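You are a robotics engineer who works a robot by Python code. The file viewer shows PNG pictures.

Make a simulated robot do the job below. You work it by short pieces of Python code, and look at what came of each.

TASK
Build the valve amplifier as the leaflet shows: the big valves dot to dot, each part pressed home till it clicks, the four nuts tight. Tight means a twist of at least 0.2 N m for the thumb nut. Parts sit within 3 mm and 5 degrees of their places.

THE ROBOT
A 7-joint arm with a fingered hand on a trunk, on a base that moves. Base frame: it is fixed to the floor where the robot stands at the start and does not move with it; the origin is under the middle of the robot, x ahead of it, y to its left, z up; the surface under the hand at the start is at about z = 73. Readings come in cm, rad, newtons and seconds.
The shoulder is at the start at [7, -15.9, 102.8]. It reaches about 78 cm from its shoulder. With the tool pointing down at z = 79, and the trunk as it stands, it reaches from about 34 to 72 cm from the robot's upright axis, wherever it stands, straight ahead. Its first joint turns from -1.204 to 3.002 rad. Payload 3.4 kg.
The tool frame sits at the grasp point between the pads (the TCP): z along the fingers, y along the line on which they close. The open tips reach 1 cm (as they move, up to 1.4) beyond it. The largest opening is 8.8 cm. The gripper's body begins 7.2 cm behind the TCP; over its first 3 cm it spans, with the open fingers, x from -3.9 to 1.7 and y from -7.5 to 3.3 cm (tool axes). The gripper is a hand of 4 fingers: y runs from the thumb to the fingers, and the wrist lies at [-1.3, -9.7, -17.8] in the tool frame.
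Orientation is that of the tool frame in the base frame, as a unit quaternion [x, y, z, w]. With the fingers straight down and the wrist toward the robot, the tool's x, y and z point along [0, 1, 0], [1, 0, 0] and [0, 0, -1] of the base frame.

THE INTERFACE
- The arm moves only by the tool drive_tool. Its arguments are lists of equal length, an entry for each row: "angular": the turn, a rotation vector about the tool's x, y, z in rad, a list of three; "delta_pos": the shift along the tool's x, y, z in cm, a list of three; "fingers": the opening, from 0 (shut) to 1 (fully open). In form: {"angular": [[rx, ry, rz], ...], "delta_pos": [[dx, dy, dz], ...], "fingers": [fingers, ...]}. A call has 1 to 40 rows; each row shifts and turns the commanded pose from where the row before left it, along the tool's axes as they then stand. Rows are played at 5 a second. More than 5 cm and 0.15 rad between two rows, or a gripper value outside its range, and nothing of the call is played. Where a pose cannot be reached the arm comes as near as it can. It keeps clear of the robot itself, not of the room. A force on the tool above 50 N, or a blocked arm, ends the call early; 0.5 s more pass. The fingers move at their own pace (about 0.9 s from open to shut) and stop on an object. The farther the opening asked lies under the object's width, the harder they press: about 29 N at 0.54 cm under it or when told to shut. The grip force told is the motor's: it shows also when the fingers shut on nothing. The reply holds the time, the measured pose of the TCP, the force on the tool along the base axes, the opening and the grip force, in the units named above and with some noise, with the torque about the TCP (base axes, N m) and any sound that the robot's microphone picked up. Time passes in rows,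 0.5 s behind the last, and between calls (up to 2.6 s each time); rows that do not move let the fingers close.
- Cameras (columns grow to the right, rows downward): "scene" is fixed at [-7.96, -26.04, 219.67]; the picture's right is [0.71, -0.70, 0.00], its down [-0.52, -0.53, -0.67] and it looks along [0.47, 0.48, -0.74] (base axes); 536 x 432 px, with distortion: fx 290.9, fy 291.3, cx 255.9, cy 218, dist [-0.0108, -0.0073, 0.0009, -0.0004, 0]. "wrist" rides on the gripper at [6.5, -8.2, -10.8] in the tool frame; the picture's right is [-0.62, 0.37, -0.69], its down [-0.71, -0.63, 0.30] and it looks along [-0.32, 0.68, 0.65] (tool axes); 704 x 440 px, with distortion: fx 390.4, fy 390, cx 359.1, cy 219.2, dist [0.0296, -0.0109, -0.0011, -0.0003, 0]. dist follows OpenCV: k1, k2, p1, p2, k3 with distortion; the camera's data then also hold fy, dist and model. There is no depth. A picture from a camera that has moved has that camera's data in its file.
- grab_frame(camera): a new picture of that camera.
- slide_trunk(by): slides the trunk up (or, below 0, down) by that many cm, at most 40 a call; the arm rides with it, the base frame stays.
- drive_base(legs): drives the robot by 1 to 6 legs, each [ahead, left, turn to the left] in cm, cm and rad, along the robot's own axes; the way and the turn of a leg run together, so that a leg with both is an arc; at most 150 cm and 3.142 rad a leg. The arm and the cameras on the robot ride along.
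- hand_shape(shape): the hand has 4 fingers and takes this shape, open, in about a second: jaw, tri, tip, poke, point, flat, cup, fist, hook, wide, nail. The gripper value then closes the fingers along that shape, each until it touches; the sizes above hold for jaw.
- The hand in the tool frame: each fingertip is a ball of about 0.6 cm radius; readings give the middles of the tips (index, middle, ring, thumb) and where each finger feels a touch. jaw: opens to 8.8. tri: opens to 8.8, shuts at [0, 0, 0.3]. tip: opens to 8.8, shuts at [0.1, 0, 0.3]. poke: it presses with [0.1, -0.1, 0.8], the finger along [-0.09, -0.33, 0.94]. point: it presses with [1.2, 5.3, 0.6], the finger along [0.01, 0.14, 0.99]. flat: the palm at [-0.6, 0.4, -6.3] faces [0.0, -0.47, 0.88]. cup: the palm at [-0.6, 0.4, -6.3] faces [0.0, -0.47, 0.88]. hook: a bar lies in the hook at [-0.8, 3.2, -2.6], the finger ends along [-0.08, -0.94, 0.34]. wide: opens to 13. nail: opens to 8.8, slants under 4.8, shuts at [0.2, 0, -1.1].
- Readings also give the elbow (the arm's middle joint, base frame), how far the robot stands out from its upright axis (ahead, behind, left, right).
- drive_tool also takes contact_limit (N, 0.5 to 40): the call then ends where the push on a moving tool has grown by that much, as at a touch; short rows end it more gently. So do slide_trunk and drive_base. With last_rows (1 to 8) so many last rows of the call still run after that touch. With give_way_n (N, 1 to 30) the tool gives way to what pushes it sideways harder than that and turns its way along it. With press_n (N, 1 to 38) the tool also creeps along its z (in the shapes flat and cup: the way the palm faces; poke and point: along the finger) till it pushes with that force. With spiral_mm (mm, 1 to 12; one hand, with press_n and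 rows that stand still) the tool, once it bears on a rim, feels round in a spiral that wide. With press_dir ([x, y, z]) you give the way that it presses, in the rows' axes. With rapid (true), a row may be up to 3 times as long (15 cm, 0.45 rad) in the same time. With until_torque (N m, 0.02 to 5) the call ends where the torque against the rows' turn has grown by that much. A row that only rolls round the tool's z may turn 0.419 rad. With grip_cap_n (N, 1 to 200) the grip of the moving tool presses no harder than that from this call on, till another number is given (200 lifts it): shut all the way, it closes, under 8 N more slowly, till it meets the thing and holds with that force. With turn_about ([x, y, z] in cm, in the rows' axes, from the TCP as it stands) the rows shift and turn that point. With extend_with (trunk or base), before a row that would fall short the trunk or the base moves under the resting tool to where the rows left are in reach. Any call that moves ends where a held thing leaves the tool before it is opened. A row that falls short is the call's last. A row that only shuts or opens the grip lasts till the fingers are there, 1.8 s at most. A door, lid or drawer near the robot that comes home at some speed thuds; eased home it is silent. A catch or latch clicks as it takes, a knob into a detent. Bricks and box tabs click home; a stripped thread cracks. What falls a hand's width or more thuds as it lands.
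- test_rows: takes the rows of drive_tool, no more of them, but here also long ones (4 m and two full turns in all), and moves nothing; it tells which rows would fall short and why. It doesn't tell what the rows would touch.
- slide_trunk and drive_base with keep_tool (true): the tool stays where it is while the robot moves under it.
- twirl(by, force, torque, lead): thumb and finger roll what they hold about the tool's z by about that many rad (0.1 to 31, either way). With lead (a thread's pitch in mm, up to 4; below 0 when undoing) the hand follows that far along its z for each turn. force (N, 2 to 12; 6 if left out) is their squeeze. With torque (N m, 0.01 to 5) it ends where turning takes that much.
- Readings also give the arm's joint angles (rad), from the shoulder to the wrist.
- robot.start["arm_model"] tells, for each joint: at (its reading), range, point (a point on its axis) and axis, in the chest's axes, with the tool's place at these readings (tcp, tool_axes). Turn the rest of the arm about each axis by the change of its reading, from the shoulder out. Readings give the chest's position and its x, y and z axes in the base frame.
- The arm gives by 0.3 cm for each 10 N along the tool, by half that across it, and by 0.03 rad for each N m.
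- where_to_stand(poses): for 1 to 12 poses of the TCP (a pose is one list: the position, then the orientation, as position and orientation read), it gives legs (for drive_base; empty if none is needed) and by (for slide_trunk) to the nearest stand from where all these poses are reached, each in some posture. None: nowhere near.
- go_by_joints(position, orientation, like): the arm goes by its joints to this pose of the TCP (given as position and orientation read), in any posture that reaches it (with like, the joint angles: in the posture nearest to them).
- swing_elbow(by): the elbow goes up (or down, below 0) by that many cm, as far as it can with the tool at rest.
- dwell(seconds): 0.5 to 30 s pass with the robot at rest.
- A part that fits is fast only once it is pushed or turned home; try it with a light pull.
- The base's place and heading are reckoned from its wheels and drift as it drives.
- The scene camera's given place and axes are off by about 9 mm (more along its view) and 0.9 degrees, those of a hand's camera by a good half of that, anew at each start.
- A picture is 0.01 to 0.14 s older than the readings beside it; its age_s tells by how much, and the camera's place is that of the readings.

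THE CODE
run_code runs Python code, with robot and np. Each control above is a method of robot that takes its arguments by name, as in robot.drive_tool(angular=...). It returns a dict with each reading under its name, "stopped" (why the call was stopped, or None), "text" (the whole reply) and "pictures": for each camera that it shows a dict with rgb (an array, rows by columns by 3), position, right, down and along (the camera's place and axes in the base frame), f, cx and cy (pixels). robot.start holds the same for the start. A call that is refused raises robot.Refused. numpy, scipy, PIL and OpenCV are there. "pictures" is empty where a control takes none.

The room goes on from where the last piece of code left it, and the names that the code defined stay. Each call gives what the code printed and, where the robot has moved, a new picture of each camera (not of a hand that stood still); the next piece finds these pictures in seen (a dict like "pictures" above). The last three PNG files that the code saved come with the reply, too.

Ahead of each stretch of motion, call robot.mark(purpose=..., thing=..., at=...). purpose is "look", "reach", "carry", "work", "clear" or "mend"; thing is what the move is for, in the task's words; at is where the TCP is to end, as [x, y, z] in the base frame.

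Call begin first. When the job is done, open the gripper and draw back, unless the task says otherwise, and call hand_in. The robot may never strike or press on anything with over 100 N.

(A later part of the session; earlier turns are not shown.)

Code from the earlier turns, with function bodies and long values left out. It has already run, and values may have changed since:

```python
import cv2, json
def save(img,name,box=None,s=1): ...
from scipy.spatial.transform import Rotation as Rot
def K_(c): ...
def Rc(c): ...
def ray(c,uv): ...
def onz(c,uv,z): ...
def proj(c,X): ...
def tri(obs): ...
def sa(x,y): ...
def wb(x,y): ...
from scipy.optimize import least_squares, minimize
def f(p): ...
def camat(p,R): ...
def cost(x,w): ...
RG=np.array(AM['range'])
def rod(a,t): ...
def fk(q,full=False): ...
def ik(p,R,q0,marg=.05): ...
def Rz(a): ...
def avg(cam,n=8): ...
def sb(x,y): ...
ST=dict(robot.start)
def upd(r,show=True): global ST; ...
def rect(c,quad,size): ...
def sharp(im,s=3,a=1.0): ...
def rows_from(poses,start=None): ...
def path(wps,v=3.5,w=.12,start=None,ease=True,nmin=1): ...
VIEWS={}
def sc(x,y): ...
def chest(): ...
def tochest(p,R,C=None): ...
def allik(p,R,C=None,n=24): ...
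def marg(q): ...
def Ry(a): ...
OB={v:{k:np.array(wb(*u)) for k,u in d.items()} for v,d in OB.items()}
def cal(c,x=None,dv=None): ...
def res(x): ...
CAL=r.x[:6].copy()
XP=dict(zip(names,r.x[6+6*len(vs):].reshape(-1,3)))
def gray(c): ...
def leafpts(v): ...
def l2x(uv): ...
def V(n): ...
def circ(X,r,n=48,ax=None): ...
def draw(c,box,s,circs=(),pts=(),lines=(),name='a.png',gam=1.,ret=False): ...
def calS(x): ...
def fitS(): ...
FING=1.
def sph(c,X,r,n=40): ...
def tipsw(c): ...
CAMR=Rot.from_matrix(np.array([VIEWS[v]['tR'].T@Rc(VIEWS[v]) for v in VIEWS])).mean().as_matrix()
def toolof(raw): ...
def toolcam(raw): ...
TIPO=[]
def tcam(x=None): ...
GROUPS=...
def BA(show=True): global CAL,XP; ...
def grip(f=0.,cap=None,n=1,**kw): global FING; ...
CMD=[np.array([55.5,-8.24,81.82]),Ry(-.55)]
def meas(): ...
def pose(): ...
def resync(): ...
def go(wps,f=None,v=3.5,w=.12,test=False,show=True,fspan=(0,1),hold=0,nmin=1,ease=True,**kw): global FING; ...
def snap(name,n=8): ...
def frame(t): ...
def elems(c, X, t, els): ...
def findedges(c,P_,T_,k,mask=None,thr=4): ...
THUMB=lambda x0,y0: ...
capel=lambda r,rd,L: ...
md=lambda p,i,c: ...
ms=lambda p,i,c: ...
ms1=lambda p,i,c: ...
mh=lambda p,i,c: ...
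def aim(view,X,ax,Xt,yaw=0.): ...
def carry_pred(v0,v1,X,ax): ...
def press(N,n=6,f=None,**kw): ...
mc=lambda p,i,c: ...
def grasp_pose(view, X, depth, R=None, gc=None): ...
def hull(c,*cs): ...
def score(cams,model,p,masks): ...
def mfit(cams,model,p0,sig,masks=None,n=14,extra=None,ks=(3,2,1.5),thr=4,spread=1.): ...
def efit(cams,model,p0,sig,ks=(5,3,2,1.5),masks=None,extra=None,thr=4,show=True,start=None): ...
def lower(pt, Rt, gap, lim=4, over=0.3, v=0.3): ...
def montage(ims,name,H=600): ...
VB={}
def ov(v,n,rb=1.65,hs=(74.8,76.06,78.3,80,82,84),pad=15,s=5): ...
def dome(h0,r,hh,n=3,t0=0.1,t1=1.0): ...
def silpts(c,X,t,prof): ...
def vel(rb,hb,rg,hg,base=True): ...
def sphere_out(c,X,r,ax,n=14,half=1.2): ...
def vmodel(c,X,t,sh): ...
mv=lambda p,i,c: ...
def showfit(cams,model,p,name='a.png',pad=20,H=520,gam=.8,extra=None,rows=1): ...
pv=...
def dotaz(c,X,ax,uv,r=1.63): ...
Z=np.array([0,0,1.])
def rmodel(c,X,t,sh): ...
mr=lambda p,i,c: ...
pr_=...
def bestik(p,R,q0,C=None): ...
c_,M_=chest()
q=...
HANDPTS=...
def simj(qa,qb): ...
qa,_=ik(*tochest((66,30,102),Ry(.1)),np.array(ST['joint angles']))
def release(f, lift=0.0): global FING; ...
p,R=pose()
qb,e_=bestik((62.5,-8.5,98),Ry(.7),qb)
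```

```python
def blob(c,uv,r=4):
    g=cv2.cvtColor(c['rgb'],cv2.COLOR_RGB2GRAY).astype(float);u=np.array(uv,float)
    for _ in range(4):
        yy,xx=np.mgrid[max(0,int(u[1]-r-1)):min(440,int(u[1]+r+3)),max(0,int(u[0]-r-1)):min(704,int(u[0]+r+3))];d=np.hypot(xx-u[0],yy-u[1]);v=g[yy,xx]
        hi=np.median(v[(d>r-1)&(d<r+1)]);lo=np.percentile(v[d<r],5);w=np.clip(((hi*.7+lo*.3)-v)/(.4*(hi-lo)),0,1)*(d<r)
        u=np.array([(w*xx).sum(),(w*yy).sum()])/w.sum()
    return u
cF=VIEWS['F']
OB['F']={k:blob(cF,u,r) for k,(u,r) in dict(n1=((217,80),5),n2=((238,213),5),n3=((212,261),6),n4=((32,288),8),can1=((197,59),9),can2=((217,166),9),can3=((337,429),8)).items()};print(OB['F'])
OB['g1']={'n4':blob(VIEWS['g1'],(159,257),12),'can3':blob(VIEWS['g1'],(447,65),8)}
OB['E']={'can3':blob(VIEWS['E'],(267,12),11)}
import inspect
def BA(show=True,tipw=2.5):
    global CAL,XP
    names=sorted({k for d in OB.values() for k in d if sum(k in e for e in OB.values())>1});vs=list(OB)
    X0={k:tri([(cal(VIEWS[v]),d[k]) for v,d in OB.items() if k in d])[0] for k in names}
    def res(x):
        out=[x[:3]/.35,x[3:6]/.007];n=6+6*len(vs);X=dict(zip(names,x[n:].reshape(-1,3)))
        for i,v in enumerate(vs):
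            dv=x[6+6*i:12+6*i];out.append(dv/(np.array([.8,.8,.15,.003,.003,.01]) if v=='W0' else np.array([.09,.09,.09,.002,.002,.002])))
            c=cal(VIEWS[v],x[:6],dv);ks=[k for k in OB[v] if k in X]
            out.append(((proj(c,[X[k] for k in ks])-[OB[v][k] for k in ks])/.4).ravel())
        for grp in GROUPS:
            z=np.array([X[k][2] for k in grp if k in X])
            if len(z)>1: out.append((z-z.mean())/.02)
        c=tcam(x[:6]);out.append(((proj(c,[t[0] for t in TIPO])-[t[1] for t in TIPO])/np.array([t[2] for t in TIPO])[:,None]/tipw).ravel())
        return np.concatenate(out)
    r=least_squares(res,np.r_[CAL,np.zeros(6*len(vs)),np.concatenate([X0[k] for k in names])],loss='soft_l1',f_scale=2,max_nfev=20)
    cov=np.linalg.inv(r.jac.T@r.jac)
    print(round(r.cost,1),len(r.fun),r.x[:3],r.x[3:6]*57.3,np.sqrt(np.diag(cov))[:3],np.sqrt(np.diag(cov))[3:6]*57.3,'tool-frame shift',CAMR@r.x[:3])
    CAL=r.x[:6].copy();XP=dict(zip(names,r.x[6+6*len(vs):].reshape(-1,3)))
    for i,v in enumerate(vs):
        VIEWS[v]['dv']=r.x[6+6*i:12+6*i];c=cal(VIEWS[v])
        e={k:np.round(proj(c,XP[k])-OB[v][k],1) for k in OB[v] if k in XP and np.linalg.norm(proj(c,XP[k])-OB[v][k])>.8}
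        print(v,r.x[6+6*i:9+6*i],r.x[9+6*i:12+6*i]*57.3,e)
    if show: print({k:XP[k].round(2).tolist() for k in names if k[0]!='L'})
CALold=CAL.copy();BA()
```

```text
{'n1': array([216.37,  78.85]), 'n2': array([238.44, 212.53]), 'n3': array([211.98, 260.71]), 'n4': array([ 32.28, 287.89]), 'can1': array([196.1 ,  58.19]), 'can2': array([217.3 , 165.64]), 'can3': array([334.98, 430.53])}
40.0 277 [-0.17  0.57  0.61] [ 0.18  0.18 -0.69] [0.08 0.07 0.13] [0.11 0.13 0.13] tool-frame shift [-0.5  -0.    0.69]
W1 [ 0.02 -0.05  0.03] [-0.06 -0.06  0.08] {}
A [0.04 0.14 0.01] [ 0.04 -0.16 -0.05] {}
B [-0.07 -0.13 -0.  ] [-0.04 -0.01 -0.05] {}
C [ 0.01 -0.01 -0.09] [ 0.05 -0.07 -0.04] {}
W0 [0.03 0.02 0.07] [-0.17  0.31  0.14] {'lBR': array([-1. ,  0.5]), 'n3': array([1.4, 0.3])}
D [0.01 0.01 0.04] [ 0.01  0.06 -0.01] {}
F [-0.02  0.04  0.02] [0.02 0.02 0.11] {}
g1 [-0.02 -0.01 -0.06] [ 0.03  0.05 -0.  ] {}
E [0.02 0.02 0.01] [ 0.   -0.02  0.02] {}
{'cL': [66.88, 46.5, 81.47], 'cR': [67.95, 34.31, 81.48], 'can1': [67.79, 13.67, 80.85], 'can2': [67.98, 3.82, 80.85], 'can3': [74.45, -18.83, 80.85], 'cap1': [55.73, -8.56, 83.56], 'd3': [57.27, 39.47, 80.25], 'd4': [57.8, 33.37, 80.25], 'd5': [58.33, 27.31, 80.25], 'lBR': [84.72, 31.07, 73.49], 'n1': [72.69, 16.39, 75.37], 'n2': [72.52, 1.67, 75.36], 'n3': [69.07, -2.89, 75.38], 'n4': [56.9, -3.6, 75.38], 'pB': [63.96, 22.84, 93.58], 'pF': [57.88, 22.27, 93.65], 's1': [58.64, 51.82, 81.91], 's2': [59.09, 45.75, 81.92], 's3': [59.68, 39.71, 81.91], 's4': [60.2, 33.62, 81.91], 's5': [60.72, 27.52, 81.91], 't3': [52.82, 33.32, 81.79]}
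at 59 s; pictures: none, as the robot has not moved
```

```python
GC=np.array([-.05,-.05]);ZB=75.8
SHV=pv[:5].copy();SHR=pr_[:8].copy()
for n,obs in dict(v1=[('W0',(500,427)),('B',(549,558))],v2=[('W0',(590,508)),('B',(684,633)),('C',(322,338))],v3=[('W0',(665,580)),('C',(541,391)),('D',(247,175))],vr=[('W0',(736,641)),('C',(692,427)),('D',(569,301)),('E',(120,198)),('g1',(728,176))],v5=[('B',(950,779)),('E',(502,260)),('g2',(652,142))]).items():
    VB[n],e=tri([(V(v),wb(*u)) for v,u in obs])
print(VB)
mr1=lambda p,i,c:rmodel(c,p[:3],(0,0),SHR)
Xr=mfit([V('F')],mr1,[*VB['vr'][:2],ZB],[.15,.15,.08],n=4,thr=1.5)
go([((Xr[0],Xr[1],86.5),Ry(.85))],v=3);snap('G');c=V('G')
OPENM=[[(345,195),(420,150),(704,120),(704,440),(268,440),(268,350),(330,335),(385,320),(410,275),(372,255)]]
Xr=mfit([c],mr1,Xr,[.15,.15,.08],n=4,thr=1.5,masks=[OPENM]);showfit([c],mr1,Xr,pad=25,H=800);print(toolof(VIEWS['G'])[0])
```

```text
{'v1': array([61.98, 13.96, 82.7 ]), 'v2': array([62.37,  6.71, 83.08]), 'v3': array([63.06, -0.64, 82.85]), 'vr': array([63.77, -8.01, 82.84]), 'v5': array([ 64.51, -15.38,  82.78])}
scores [5.14 5.14 5.14 5.14]
fit [63.795, -8.132, 75.891] sd [0.016, 0.006, 0.04] n [89] med px 0.35
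clock=60.5 position=[63.67, -8.11, 86.57] contact_force=[-0.2, 0.7, -0.6] wrist_torque=[0.01, 0.01, 0.0] width=6.21 grasp_force=0.1 | stopped: None
   > joints allow a turn about the tool's z of: [4.014, -1.047]
   err [-0.13  0.02  0.07] [ 0.3   0.13 -0.03] q [2.091, 1.463, 1.047, 1.241, -0.934, -1.293, -1.157]
scores [5.46 5.46 5.46 5.46]
fit [63.868, -8.019, 76.011] sd [0.011, 0.005, 0.019] n [88] med px 0.29
[63.74 -8.09 86.69]
at 61 s; pictures: scene, wrist, a.png
```

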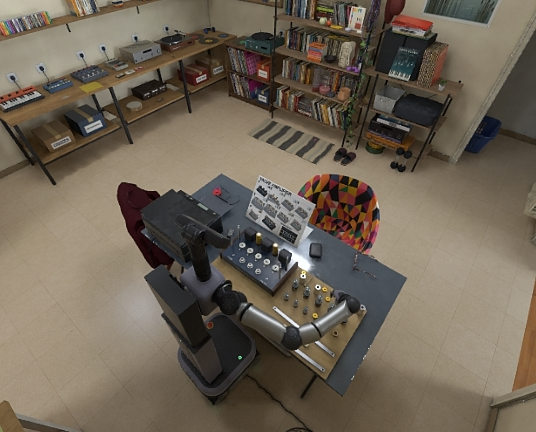

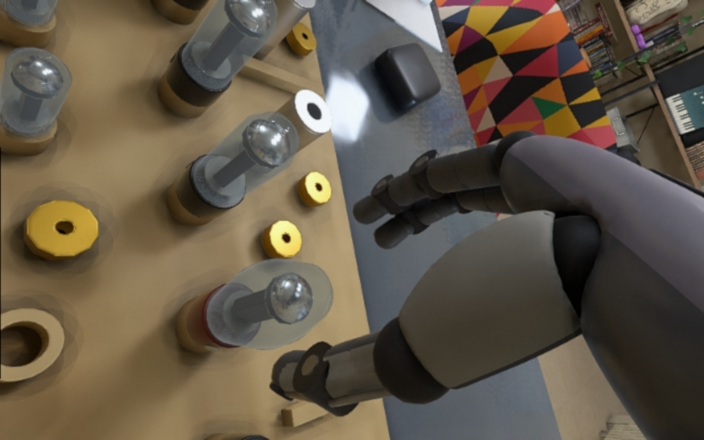

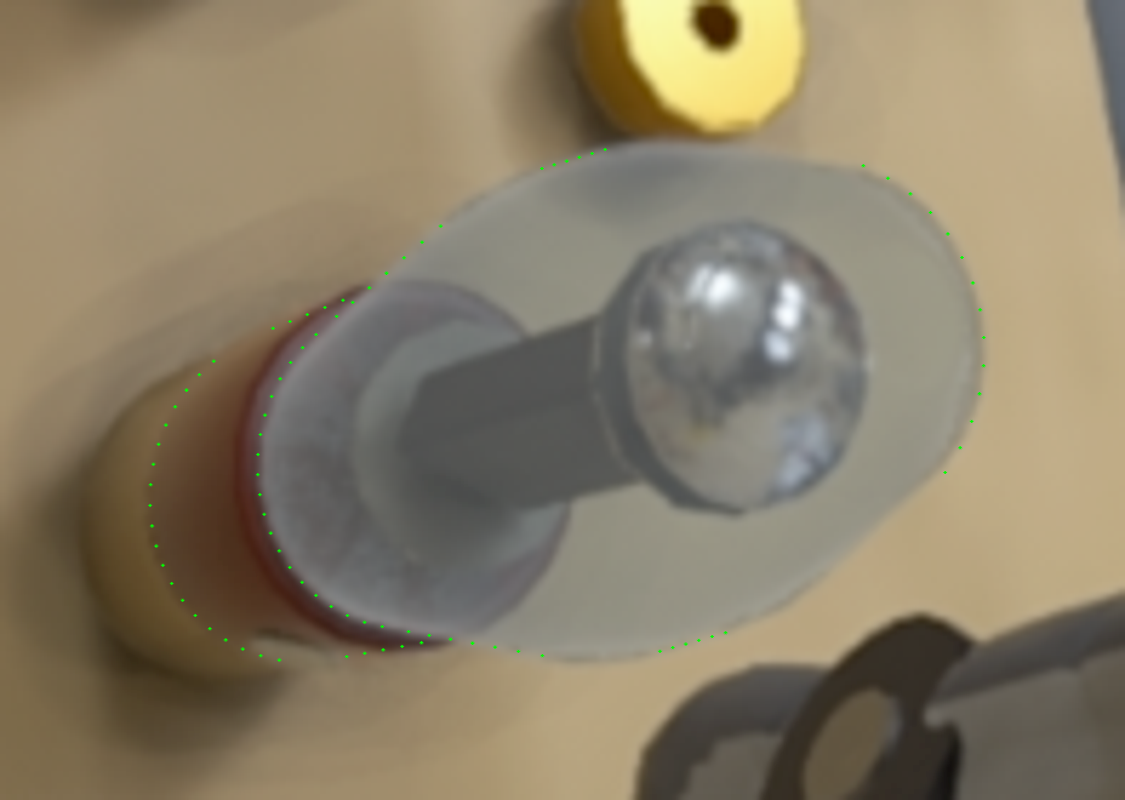

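```python
def crop2px(c,model,p,uv,pad,H):
    u=proj(c,model(p,0,c)[0]);lo=np.floor(u.min(0)-pad);hi=np.ceil(u.max(0)+pad);s=H/(hi[1]-lo[1]);return lo+(np.array(uv)+.5)/s-.5
print(dotaz(c,Xr,Z,crop2px(c,mr1,Xr,(290,642),25,800),1.6))
pt,Rt=grasp_pose('G',Xr+[0,0,5.75],0,R=Rz(.27)@pose()[1]);print(pt)
go([(pt+[0,0,3.6],Rz(.2)@pose()[1]),(pt,Rt)],v=1.8,w=.1);grip(0,22);snap('g3');c=V('g3');tp,tR=toolof(VIEWS['g3'])
save(c['rgb'],'a.png',(200,190,460,400),5)
```

```text
(np.float64(242.3915763724798), np.float64(0.985454210749328))
[63.9  -8.   81.57]
clock=62.3 position=[63.81, -7.99, 81.57] contact_force=[-1.1, -0.6, 0.6] wrist_torque=[-0.02, 0.01, 0.0] width=6.21 grasp_force=0.0 | stopped: None
   > joints allow a turn about the tool's z of: [4.363, -0.698]
   err [-0.09  0.01 -0.  ] [ 0.2  -0.16 -0.19] q [1.908, 1.326, 0.99, 1.049, -0.71, -1.342, -1.566]
clock=64.2 position=[63.8, -7.99, 81.56] contact_force=[-0.6, -0.6, 0.7] wrist_torque=[-0.02, -0.01, 0.0] width=3.06 grasp_force=15.4 | stopped: None
   > mean force: [0.01, 0.16, 0.26]
   > touch: [[0.64, 1.53, 0.48], [-0.59, 1.56, 0.36], -, [-0.15, -2.16, 0.27]]
   > joints allow a turn about the tool's z of: [4.363, -0.698]
   tips [[0.76, 2.0, 0.31], [-0.65, 2.04, 0.26], [-2.1, -0.6, -5.02], [-0.04, -2.49, 0.12]]
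at 64 s; pictures: scene, wrist, a.png
```

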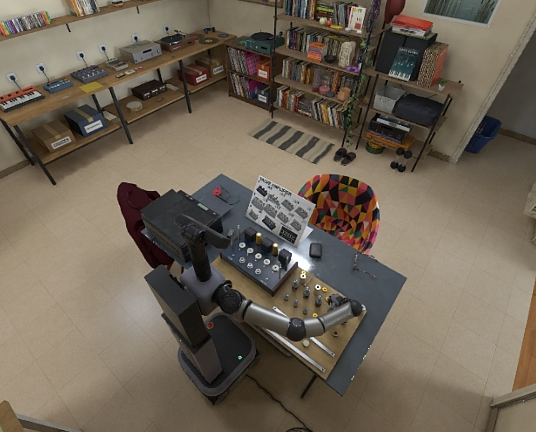

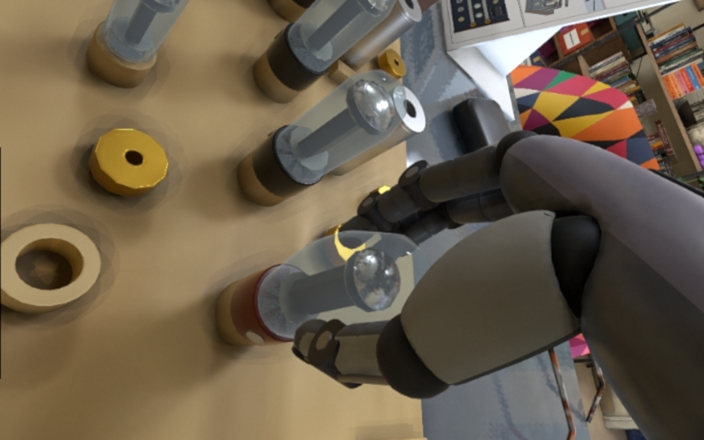

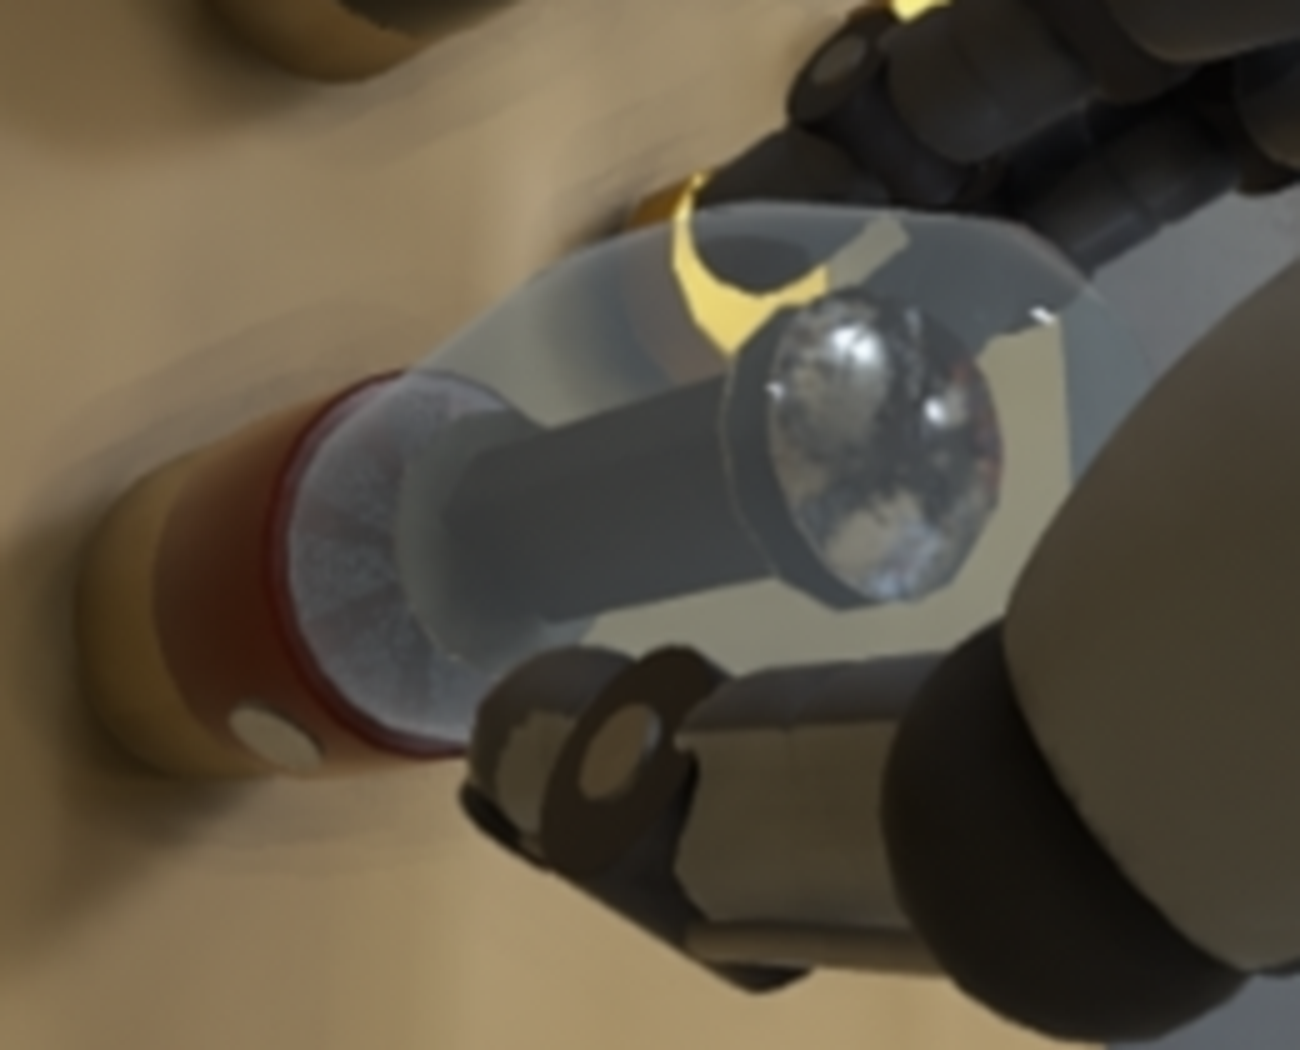

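```python
p=pose()[0];S3=XP['s3']
wp=[(p+[0,0,2.5],None),(p+[0,.5,12],Ry(1.0)),((63,8,102.5),Ry(.55)),((62,24,103.5),Ry(.25)),((60,37,99),Ry(.12)),((S3[0],S3[1],91.3),Ry(.12))]
if go(wp,test=True):
    robot.mark(purpose='carry',thing='red-based big valve',at=[S3[0],S3[1],87.6])
    go(wp,v=3.6);snap('h8');save(VIEWS['h8']['rgb'],'a.png',(130,190,460,400),4.5)
```

```text
21 rows: every row is in reach
clock=69.0 position=[59.81, 39.64, 91.26] contact_force=[-0.8, 0.7, -0.5] wrist_torque=[-0.01, 0.01, -0.02] width=2.87 grasp_force=15.7 | stopped: None
   > touch: [[0.62, 1.55, 0.41], [-0.69, 1.75, 0.36], -, [-0.13, -2.08, 0.33]]
   > joints allow a turn about the tool's z of: [2.269, -4.014]
   err [ 0.13 -0.07 -0.04] [-0.09  0.08  0.1 ] q [2.314, 0.482, 1.115, 2.196, -1.752, -1.122, 1.639]
at 69 s; pictures: scene, wrist, a.png
```

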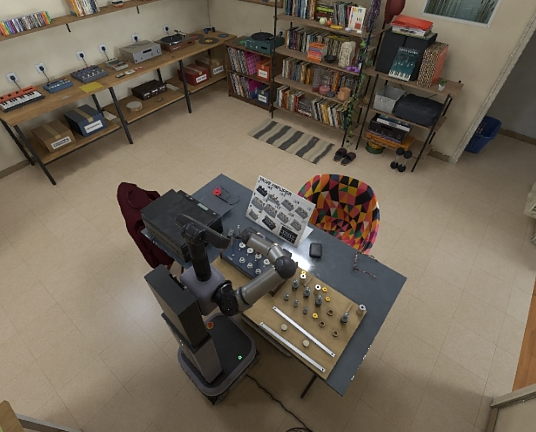

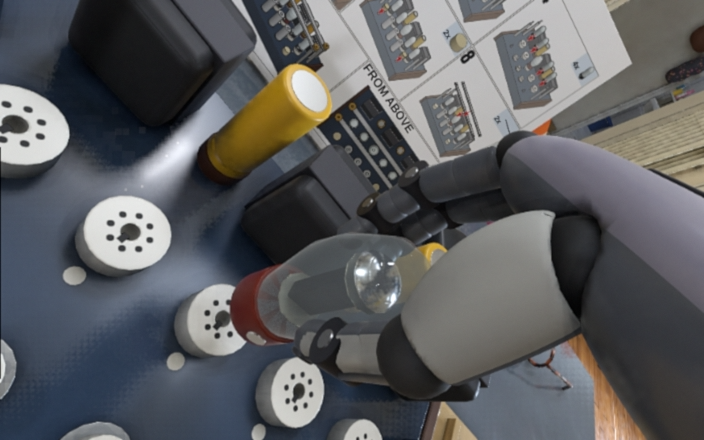

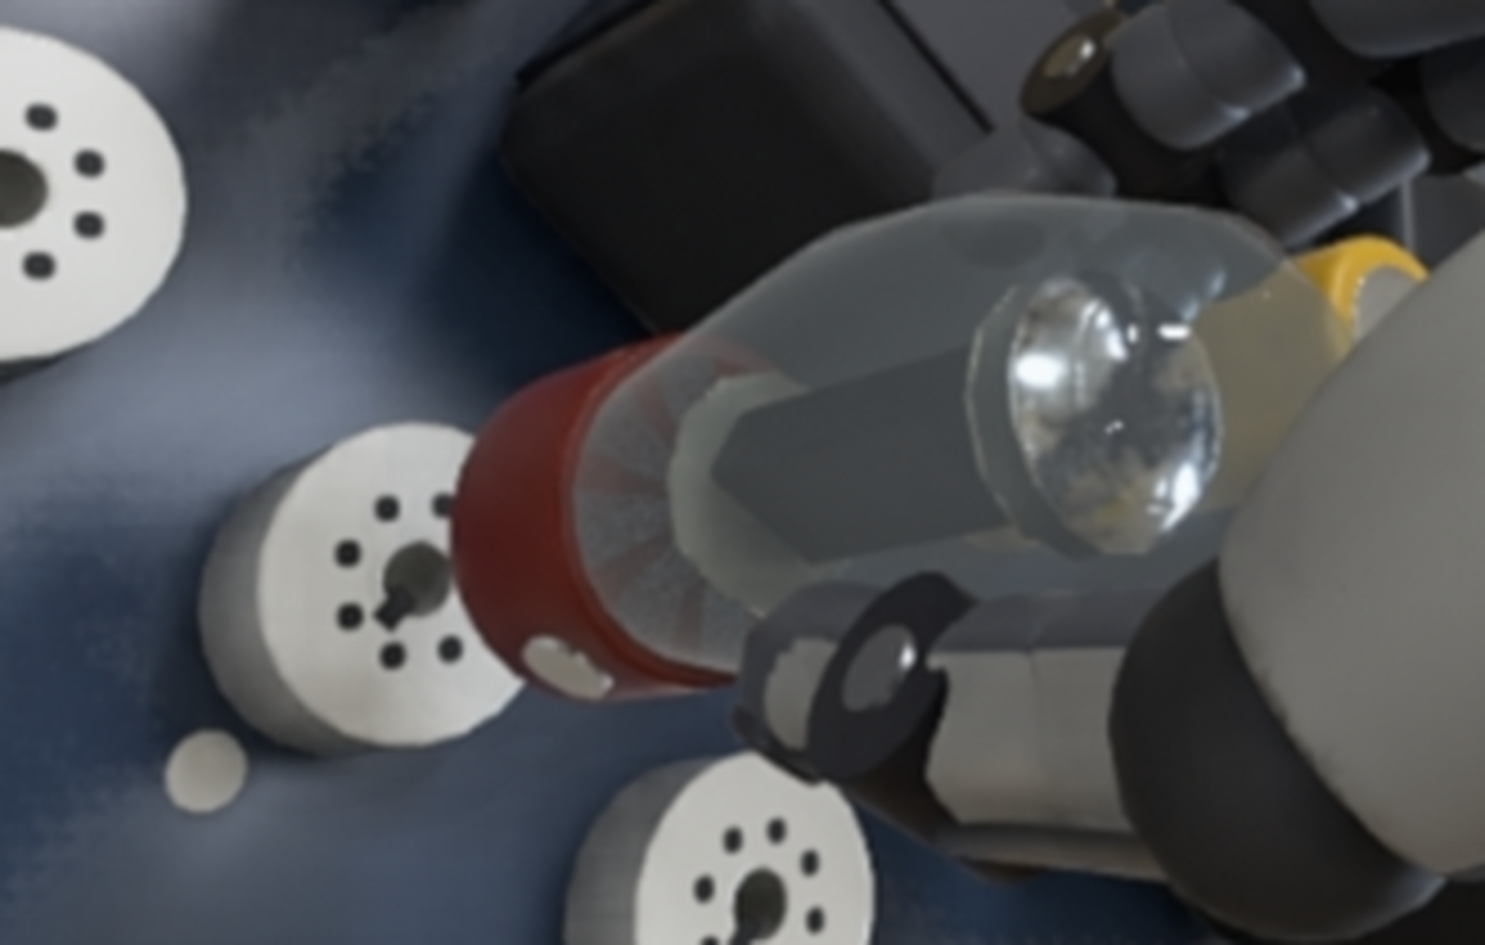

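```python
def chx(cp,u,v,w=0.):  # chassis frame: u to the back, v to the left, w up from socket top; cp=(x,y,z,yaw)
    return np.array(cp[:3])+Rz(cp[3])@np.array([u,v,w])
def sockrow(c,cp,sh,idx=(1,2,3,4,5),dots=True):
    sp,rs,du,dw,rd=sh;P_=[];T_=[]
    for k in idx:
        a,b=elems(c,chx(cp,0,(3-k)*sp),(0,0),[('c',0,rs,'full',36)]);P_.append(a);T_.append(b)
        if dots: a,b=elems(c,chx(cp,du,(3-k)*sp,dw),(0,0),[('c',0,rd,'full',12)]);P_.append(a);T_.append(b)
    return np.concatenate(P_),np.concatenate(T_)
def jig(c,dv):
    o=dict(c);o['position']=c['position']+dv[:3];R=Rot.from_rotvec(dv[3:6]).as_matrix()@Rc(c);o['right'],o['down'],o['along']=R.T;return o
HV=[[(228,290),(240,275),(280,260),(330,228),(360,190),(500,130),(704,130),(704,440),(400,400),(330,385),(290,352),(245,350),(228,325)]]
HO=[[(345,195),(420,150),(704,120),(704,440),(245,440),(248,400),(290,360),(370,330),(410,270),(372,255)]]
vsn=['A','W1','h8','B','W0'];cams=[V(v) for v in vsn]
mk=lambda p,i,c:sockrow(c,np.r_[p[:3]+p[9+3*i:12+3*i],p[3]],p[4:9])
pk=efit(cams,mk,[*XP['s3'],.087,6.08,1.92,-2.42,-1.66,.45]+[0]*15,[.2,.2,.2,.01,.05,.08,.1,.1,.05]+[.03]*6+[.12]*3+[.03]*6,masks=[HO,HO,HV,HO,HO],ks=(5,4,3,2,1.5))
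CH=pk[:4].copy();SHS=pk[4:9].copy()
draw(cams[2],(0,60,400,440),3,[mk(pk,2,cams[2])[0]],name='b.png')
c=V('h8');tp,tR=toolof(VIEWS['h8'])
HMV=[[(288,345),(296,320),(330,312),(385,315),(410,275),(440,240),(704,222),(704,440),(288,440)]]
mrh=lambda p,i,c:rmodel(c,p[:3],p[3:5],SHR)
pvh=mfit([c],mrh,[*(tp+tR@[-.05,-.2,5.7]),0,0],[.25,.25,.15,.03,.03],n=6,masks=[HMV],thr=2);ax=frame(pvh[3:5])[:,2]
showfit([c],mrh,pvh,pad=25,H=800)
print('base in tool',tR.T@(pvh[:3]-tp),'grip pt',tR.T@(pvh[:3]+5.4*ax-tp),'dot',dotaz(c,pvh[:3],ax,(130+568/4.5-.4,190+667/4.5-.4),1.6))
```

```text
fit [59.658, 39.663, 81.936, 0.088, 6.094, 1.8, -2.446, -1.59, 0.419, 0.022, 0.023, -0.01, -0.044, -0.014, 0.021, 0.087, 0.101, 0.002, 0.015, -0.006, -0.0, 0.002, -0.011, -0.01] sd [0.014, 0.011, 0.025, 0.0, 0.005, 0.002, 0.007, 0.017, 0.003, 0.012, 0.011, 0.016, 0.012, 0.017, 0.018, 0.012, 0.012, 0.02, 0.013, 0.013, 0.018, 0.014, 0.014, 0.017] n [198, 106, 153, 62, 139] med px 0.12
scores [6.78 6.75 6.75 6.75 6.75 6.75]
fit [59.663, 39.806, 85.856, -0.009, -0.028] sd [0.016, 0.014, 0.046, 0.005, 0.002] n [68] med px 0.27
base in tool [ 0.11 -0.21  5.49] grip pt [-0.03 -0.27  0.09] dot (np.float64(194.28195347539028), np.float64(0.8808892506941521))
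at 69 s; pictures: b.png, a.png
```

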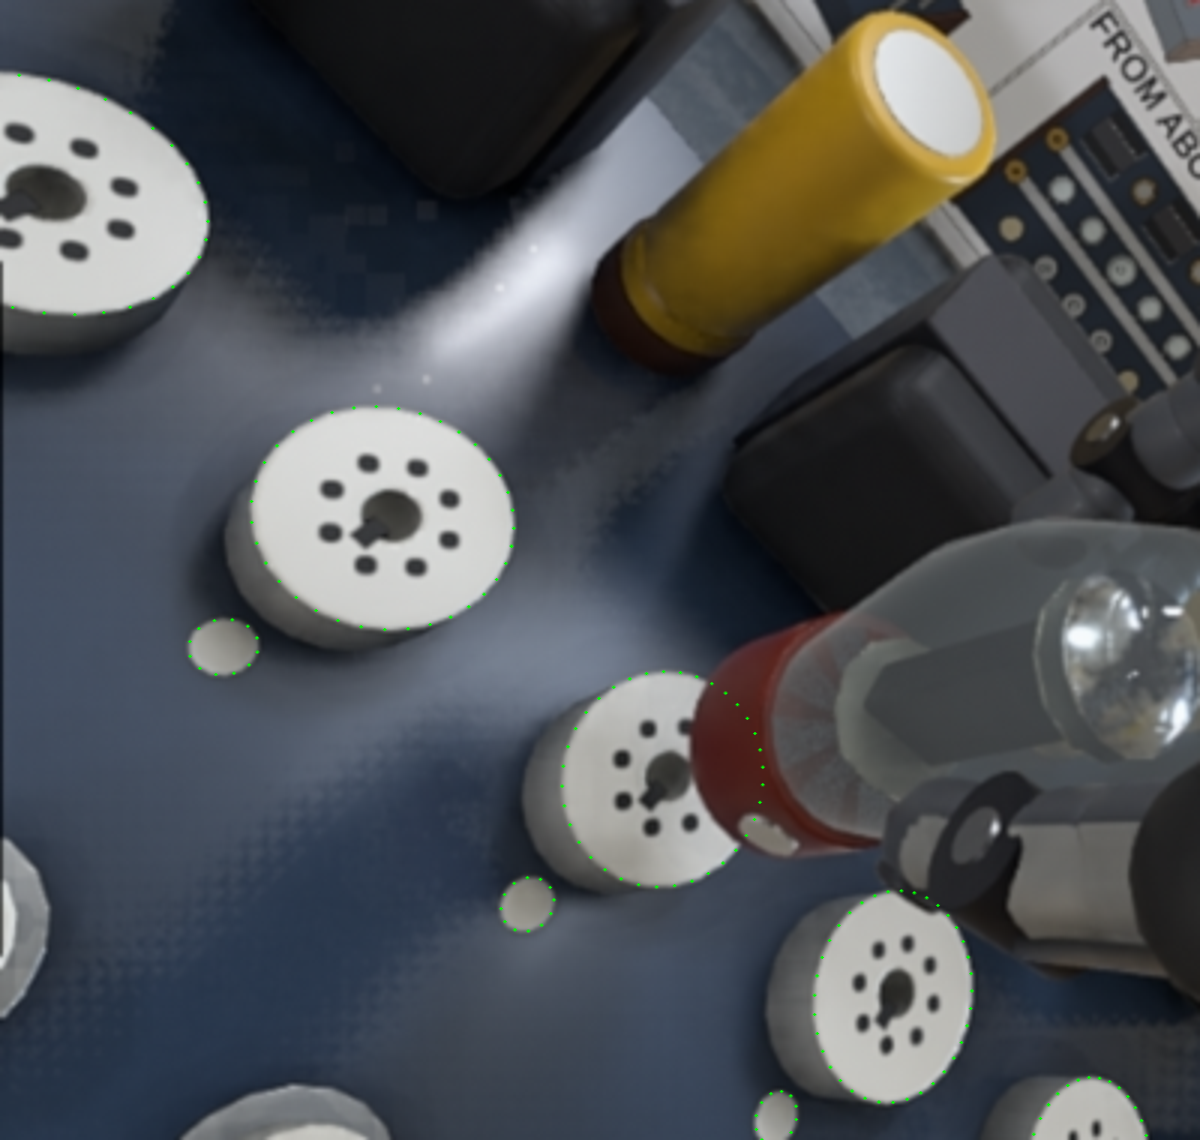

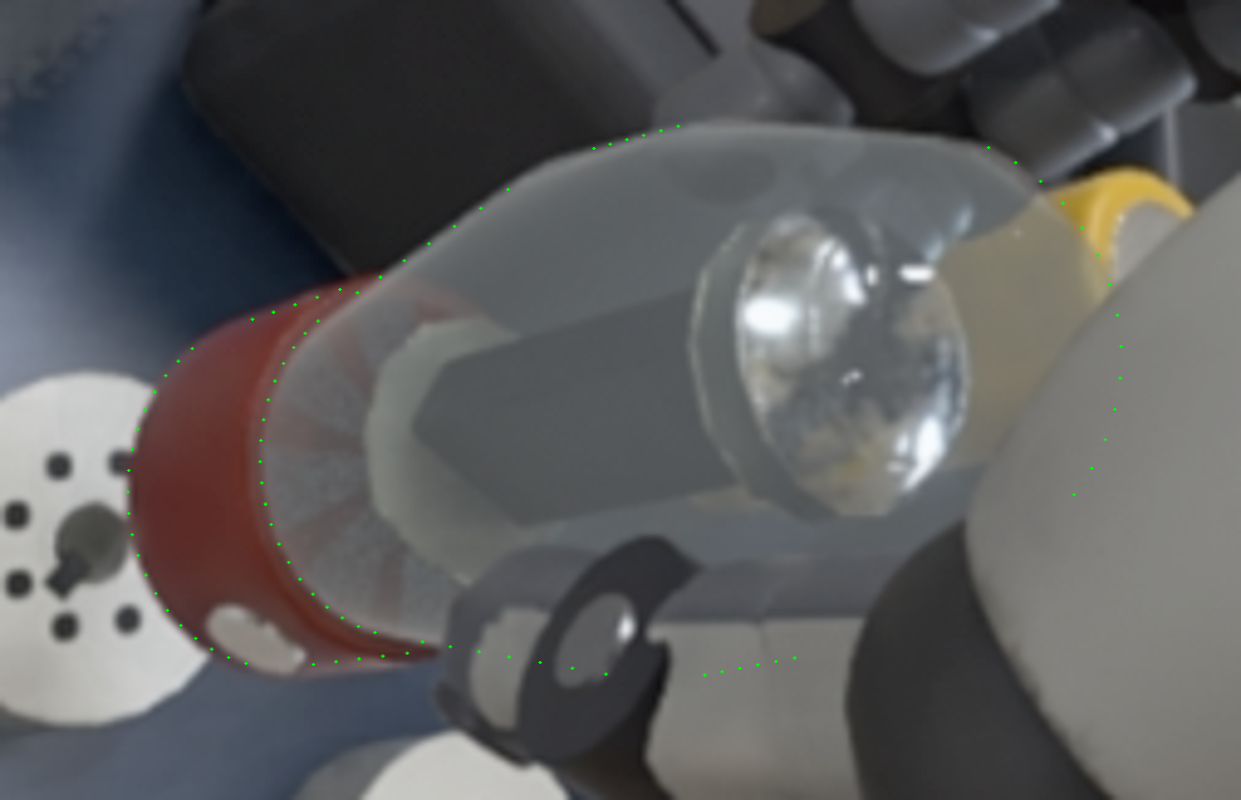

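```python
def rmodel(c,X,t,sh):
    rb,hb,r1,h1,r2,h2,r3,h3,rg,hm,rm,hgt,rgt=sh
    P_,T_=elems(c,X,t,[('c',0,rb,(-1.35,1.35),24),('s',.3,rb,hb-.3,rb,6),('c',hb,rg,(-1.1,1.1),14),('s',hb+.7,rg+(r1-rg)*.7/(h1-hb),h1-.4,r1-(r1-rg)*.4/(h1-hb),7),('s',h1+.2,r1+(r2-r1)*.2/(h2-h1),h2-.2,r2-(r2-r1)*.2/(h2-h1),6),('c',hm,rm,(-1.4,1.4),12),('c',hgt,rgt,(-1.3,1.3),12)])
    ax=frame(t)[:,2];a,b=sphere_out(c,X+ax*h3,r3,ax,half=.9);return np.r_[P_,a],np.r_[T_,b]
def box(u,v,a,b=None):
    b=b or a;return [(u-a,v-b),(u+a,v-b),(u+a,v+b),(u-a,v+b)]
vsn=['h8','g3','G','g1','D'];rc=[V(v) for v in vsn]
tp3,tR3=toolof(VIEWS['g3'])
X0s=[tp+tR@[0,-.2,5.65],tp3+tR3@[0,-.2,5.65],Xr,np.r_[VB['vr'][:2],75.85],np.r_[VB['vr'][:2],75.85]]
mr=lambda p,i,c:rmodel(c,X0s[i]+p[13+5*i:16+5*i],p[16+5*i:18+5*i],p[:13])
sig=[.03,.1,.05,.2,.05,.2,.1,.2,.03,.2,.06,.2,.06]+[.25,.25,.1,.03,.03]*2+[.15,.15,.12,.003,.003]*3
pr_=efit(rc,mr,[1.61,1.9,1.98,4.98,1.89,6.28,1.49,7.37,1.46,2.65,1.08,6.15,1.12]+[0]*25,sig,ks=(4,3,2.5,2,1.5,1.5),thr=1.5,masks=[HMV+[box(256,338,12,8)],HMV+[box(256,337,12,8)],OPENM,None,None])
showfit(rc[:4],mr,pr_,'a.png',pad=12,H=560,rows=2)
```

```text
fit [1.603, 1.895, 1.981, 4.986, 1.891, 6.281, 1.483, 7.399, 1.453, 2.805, 1.065, 5.644, 1.119, 0.055, 0.064, 0.067, -0.015, -0.023, 0.041, 0.062, 0.029, -0.003, -0.01, 0.038, 0.004, -0.043, -0.002, 0.001, 0.05, -0.075, -0.011, -0.0, -0.001, 0.063, -0.078, -0.004, 0.0, 0.001] sd [0.005, 0.018, 0.007, 0.041, 0.012, 0.129, 0.023, 0.037, 0.008, 0.019, 0.009, 0.036, 0.027, 0.019, 0.013, 0.041, 0.005, 0.002, 0.021, 0.011, 0.041, 0.004, 0.004, 0.02, 0.007, 0.041, 0.002, 0.001, 0.024, 0.019, 0.032, 0.002, 0.002, 0.023, 0.018, 0.042, 0.002, 0.002] n [74, 73, 100, 102, 103] med px 0.21
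at 69 s; pictures: a.png
```

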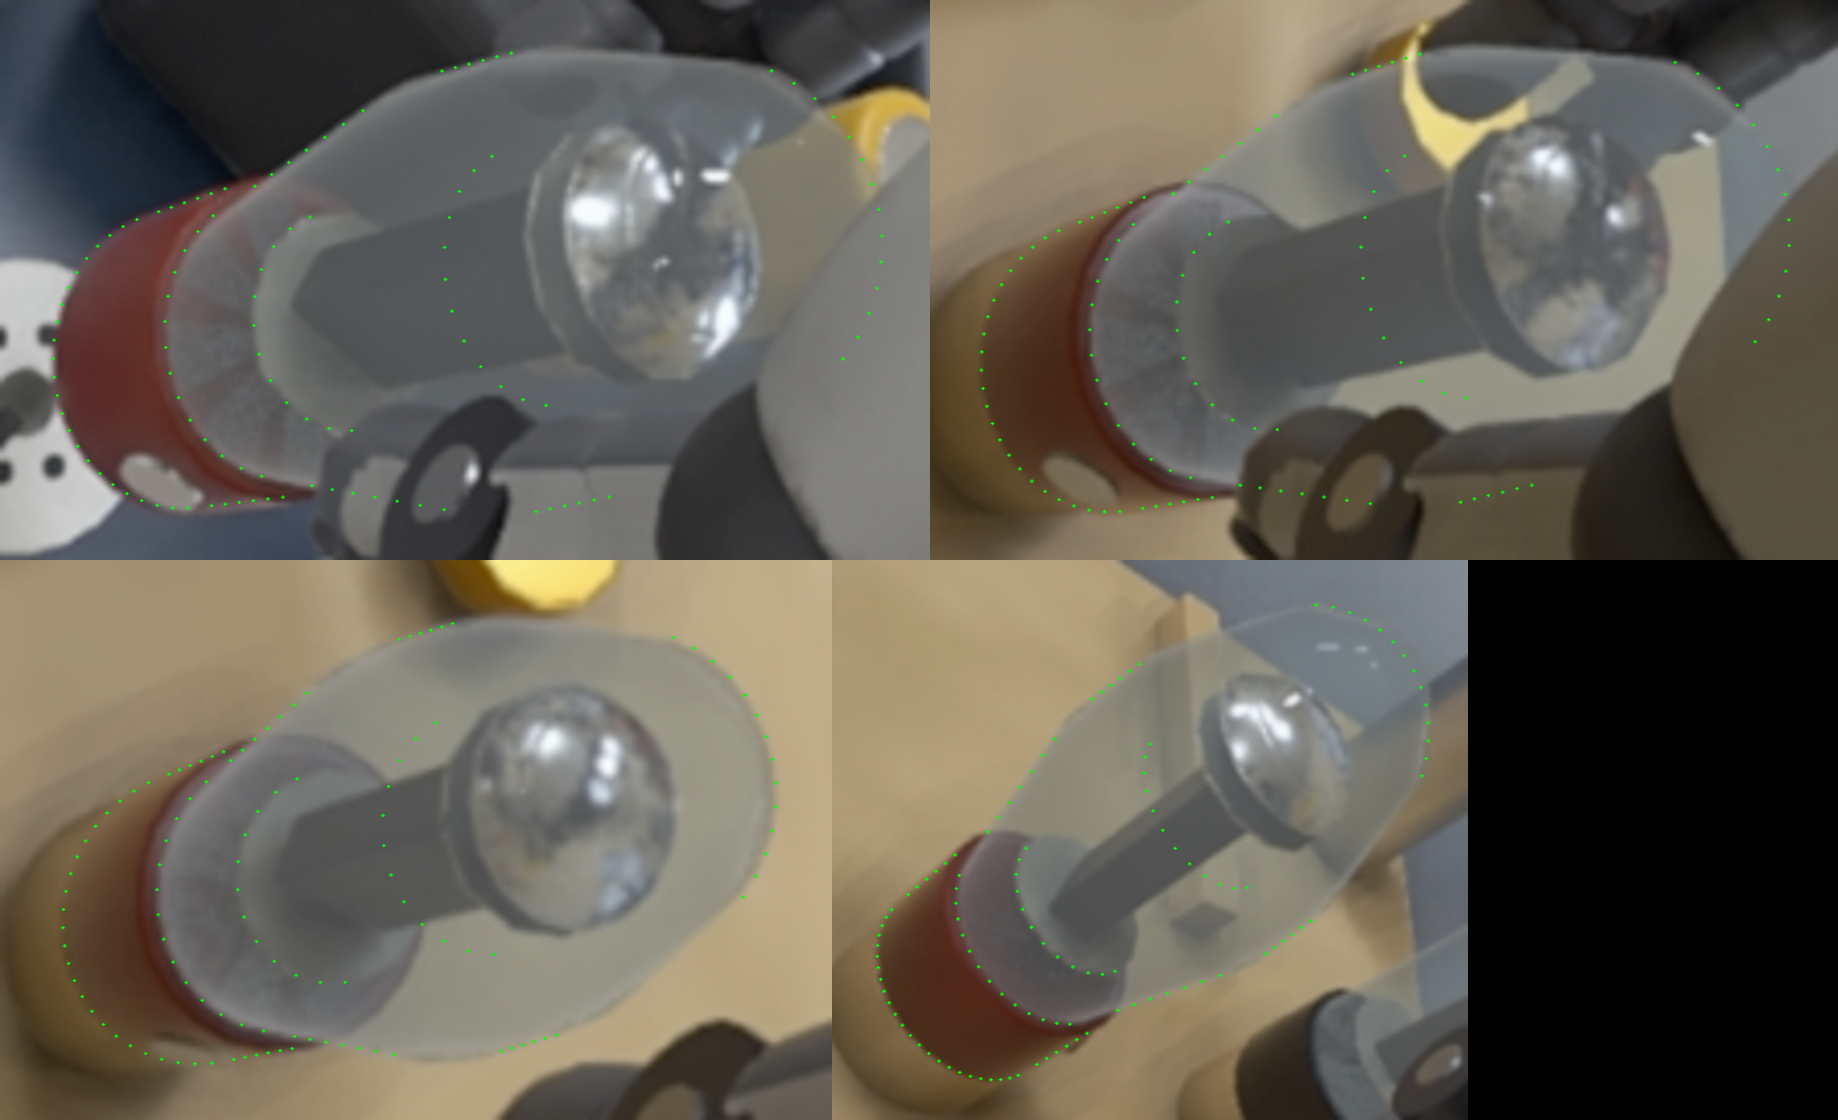

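```python
st_=pr_.copy();st_[11]=6.5
pr_=efit(rc,mr,[1.61,1.9,1.98,4.98,1.89,6.28,1.49,7.37,1.46,2.8,1.08,6.5,1.12]+[0]*25,sig,ks=(3,2,1.5,1.5),thr=1.5,start=st_,masks=[HMV+[box(256,338,12,8)],HMV+[box(256,337,12,8)],OPENM,None,None])
SHR=pr_[:13].copy()
def dotmodel(c,X,t,az,rr,h,rd,n=24):
    F=frame(t);e=F@[np.cos(az),np.sin(az),0];ax=F[:,2];w=np.cross(ax,e);a=np.linspace(0,2*np.pi,n,endpoint=False)
    return X+ax*h+e*rr+rd*(np.cos(a)[:,None]*w+np.sin(a)[:,None]*ax),-np.sin(a)[:,None]*w+np.cos(a)[:,None]*ax
poses=[(X0s[i]+pr_[13+5*i:16+5*i],pr_[16+5*i:18+5*i]) for i in range(5)]
mdot=lambda p,i,c:dotmodel(c,*poses[i],p[3+i],p[0],p[1],p[2])
pd_=efit(rc[:3],mdot,[1.62,.95,.38,np.radians(190),np.radians(247),np.radians(245)],[.03,.08,.04,.1,.1,.1],ks=(3,2,1.5,1.5))
print(np.degrees(pd_[3:]),[np.degrees(np.arctan2(toolof(VIEWS[v])[1][1,1],toolof(VIEWS[v])[1][0,1])) for v in vsn[:3]])
showfit(rc[:3],mdot,pd_,'b.png',pad=14,H=500);showfit(rc[:2],mr,pr_,'a.png',pad=12,H=560)
print(poses[0],tR.T@(poses[0][0]-tp))
```

```text
fit [1.603, 1.89, 1.981, 4.985, 1.888, 6.277, 1.482, 7.394, 1.452, 2.804, 1.066, 6.57, 1.061, 0.067, 0.052, 0.036, -0.012, -0.022, 0.032, 0.06, 0.049, -0.003, -0.011, 0.032, 0.002, -0.029, -0.002, 0.001, 0.042, -0.068, 0.002, -0.0, -0.001, 0.058, -0.074, 0.007, 0.0, 0.001] sd [0.005, 0.017, 0.007, 0.041, 0.012, 0.128, 0.023, 0.037, 0.008, 0.019, 0.009, 0.02, 0.008, 0.019, 0.012, 0.036, 0.003, 0.002, 0.019, 0.011, 0.036, 0.003, 0.002, 0.02, 0.007, 0.04, 0.002, 0.001, 0.024, 0.018, 0.031, 0.002, 0.001, 0.023, 0.018, 0.042, 0.002, 0.002] n [83, 84, 110, 109, 113] med px 0.23
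fit [1.671, 0.931, 0.443, 3.36, 4.319, 4.314] sd [0.01, 0.027, 0.007, 0.01, 0.009, 0.012] n [24, 23, 21] med px 0.38
[192.53 247.47 247.15] [np.float64(6.955342223555587), np.float64(64.03319168011038), np.float64(48.68010910361968)]
(array([59.75, 39.75, 85.73]), array([-0.01, -0.02])) [ 0.04 -0.13  5.61]
at 69 s; pictures: b.png, a.png
```

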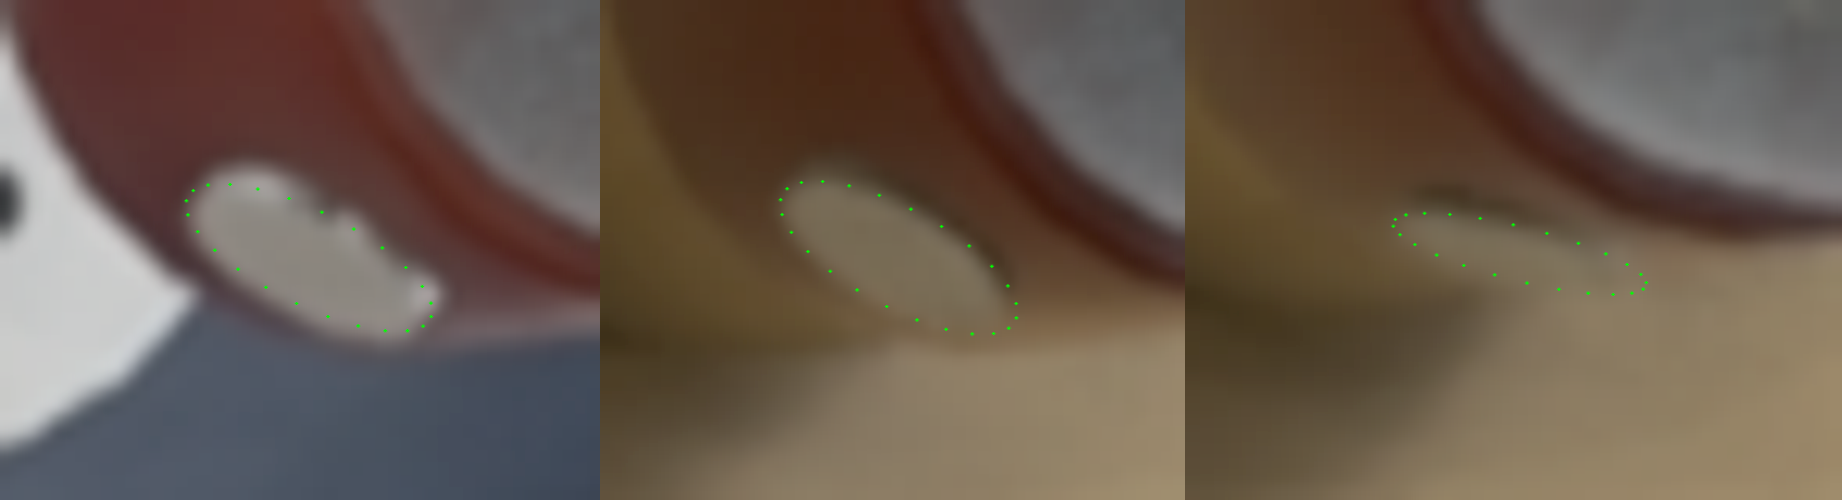

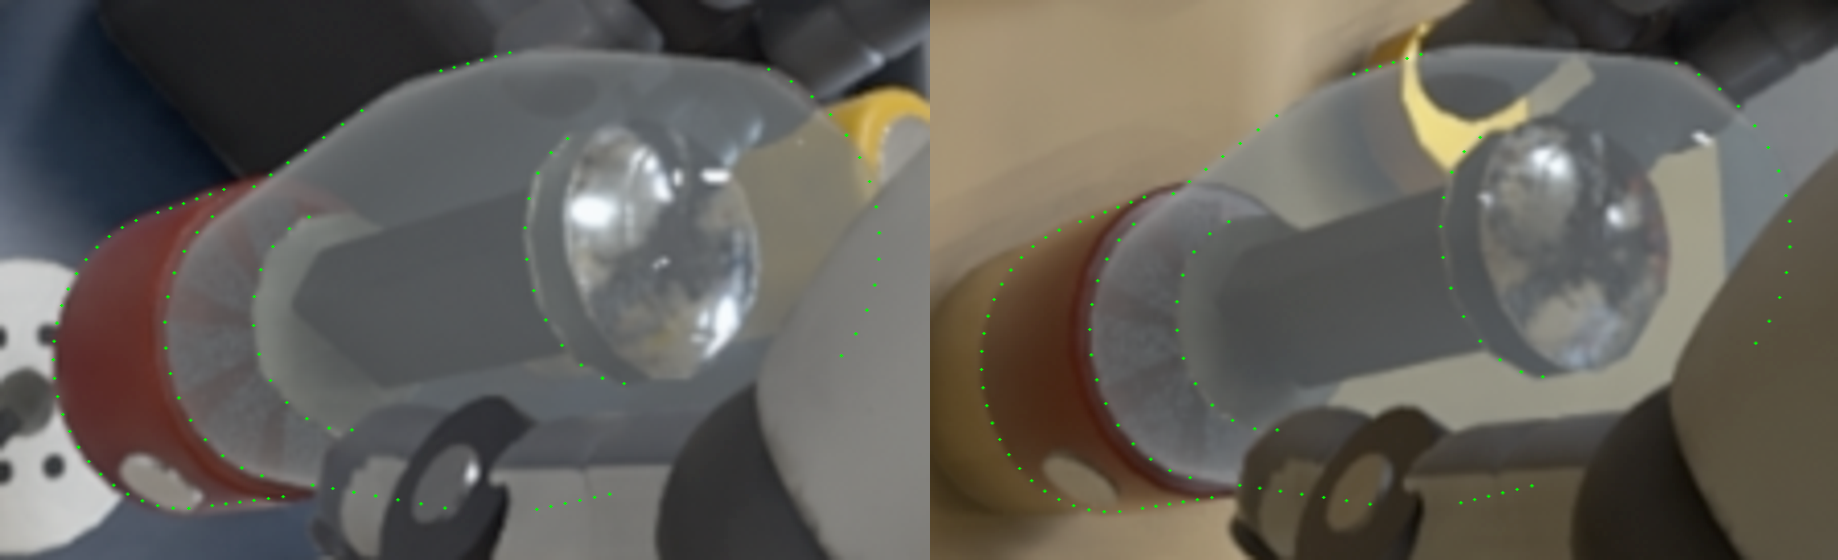

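```python
def plate(c,X,t,az,a,b,h0,h1):
    F=frame(t);e=F@[np.cos(az),np.sin(az),0];ax=F[:,2];w=np.cross(ax,e);o=c['position']-X
    se=np.sign(o@e);sw=np.sign(o@w);P_=[];T_=[]
    for s in np.linspace(-.8,.8,12): P_.append(X+ax*h0+se*b*e+s*a*w);T_.append(w)
    for s in np.linspace(-.6,.6,5): P_.append(X+ax*h0+s*b*e+sw*a*w);T_.append(e)
    for h in np.linspace(h0+1.2,h1,8):
        P_.append(X+ax*h+se*b*e-sw*a*w);T_.append(ax);P_.append(X+ax*h-se*b*e+sw*a*w);T_.append(ax)
    return np.array(P_),np.array(T_)
mp_=lambda p,i,c:plate(c,*poses[i],p[3+i],p[0],p[1],p[2],5.4)
pp=efit(rc,mp_,[.72,.35,2.85]+list(np.radians([191,247,247,247,247])),[.08,.05,.1]+[.08]*5,ks=(3,2,1.5,1.5),thr=1.5,masks=[HMV,HMV,OPENM,None,None])
print(np.degrees(pp[3:]));showfit(rc,mp_,pp,pad=8,H=400,rows=2)
```

```text
fit [0.664, 0.361, 2.901, 3.331, 4.306, 4.278, 4.288, 4.287] sd [0.004, 0.004, 0.008, 0.016, 0.02, 0.017, 0.01, 0.012] n [33, 24, 29, 33, 32] med px 0.18
[190.86 246.74 245.13 245.7  245.6 ]
at 69 s; pictures: a.png
```

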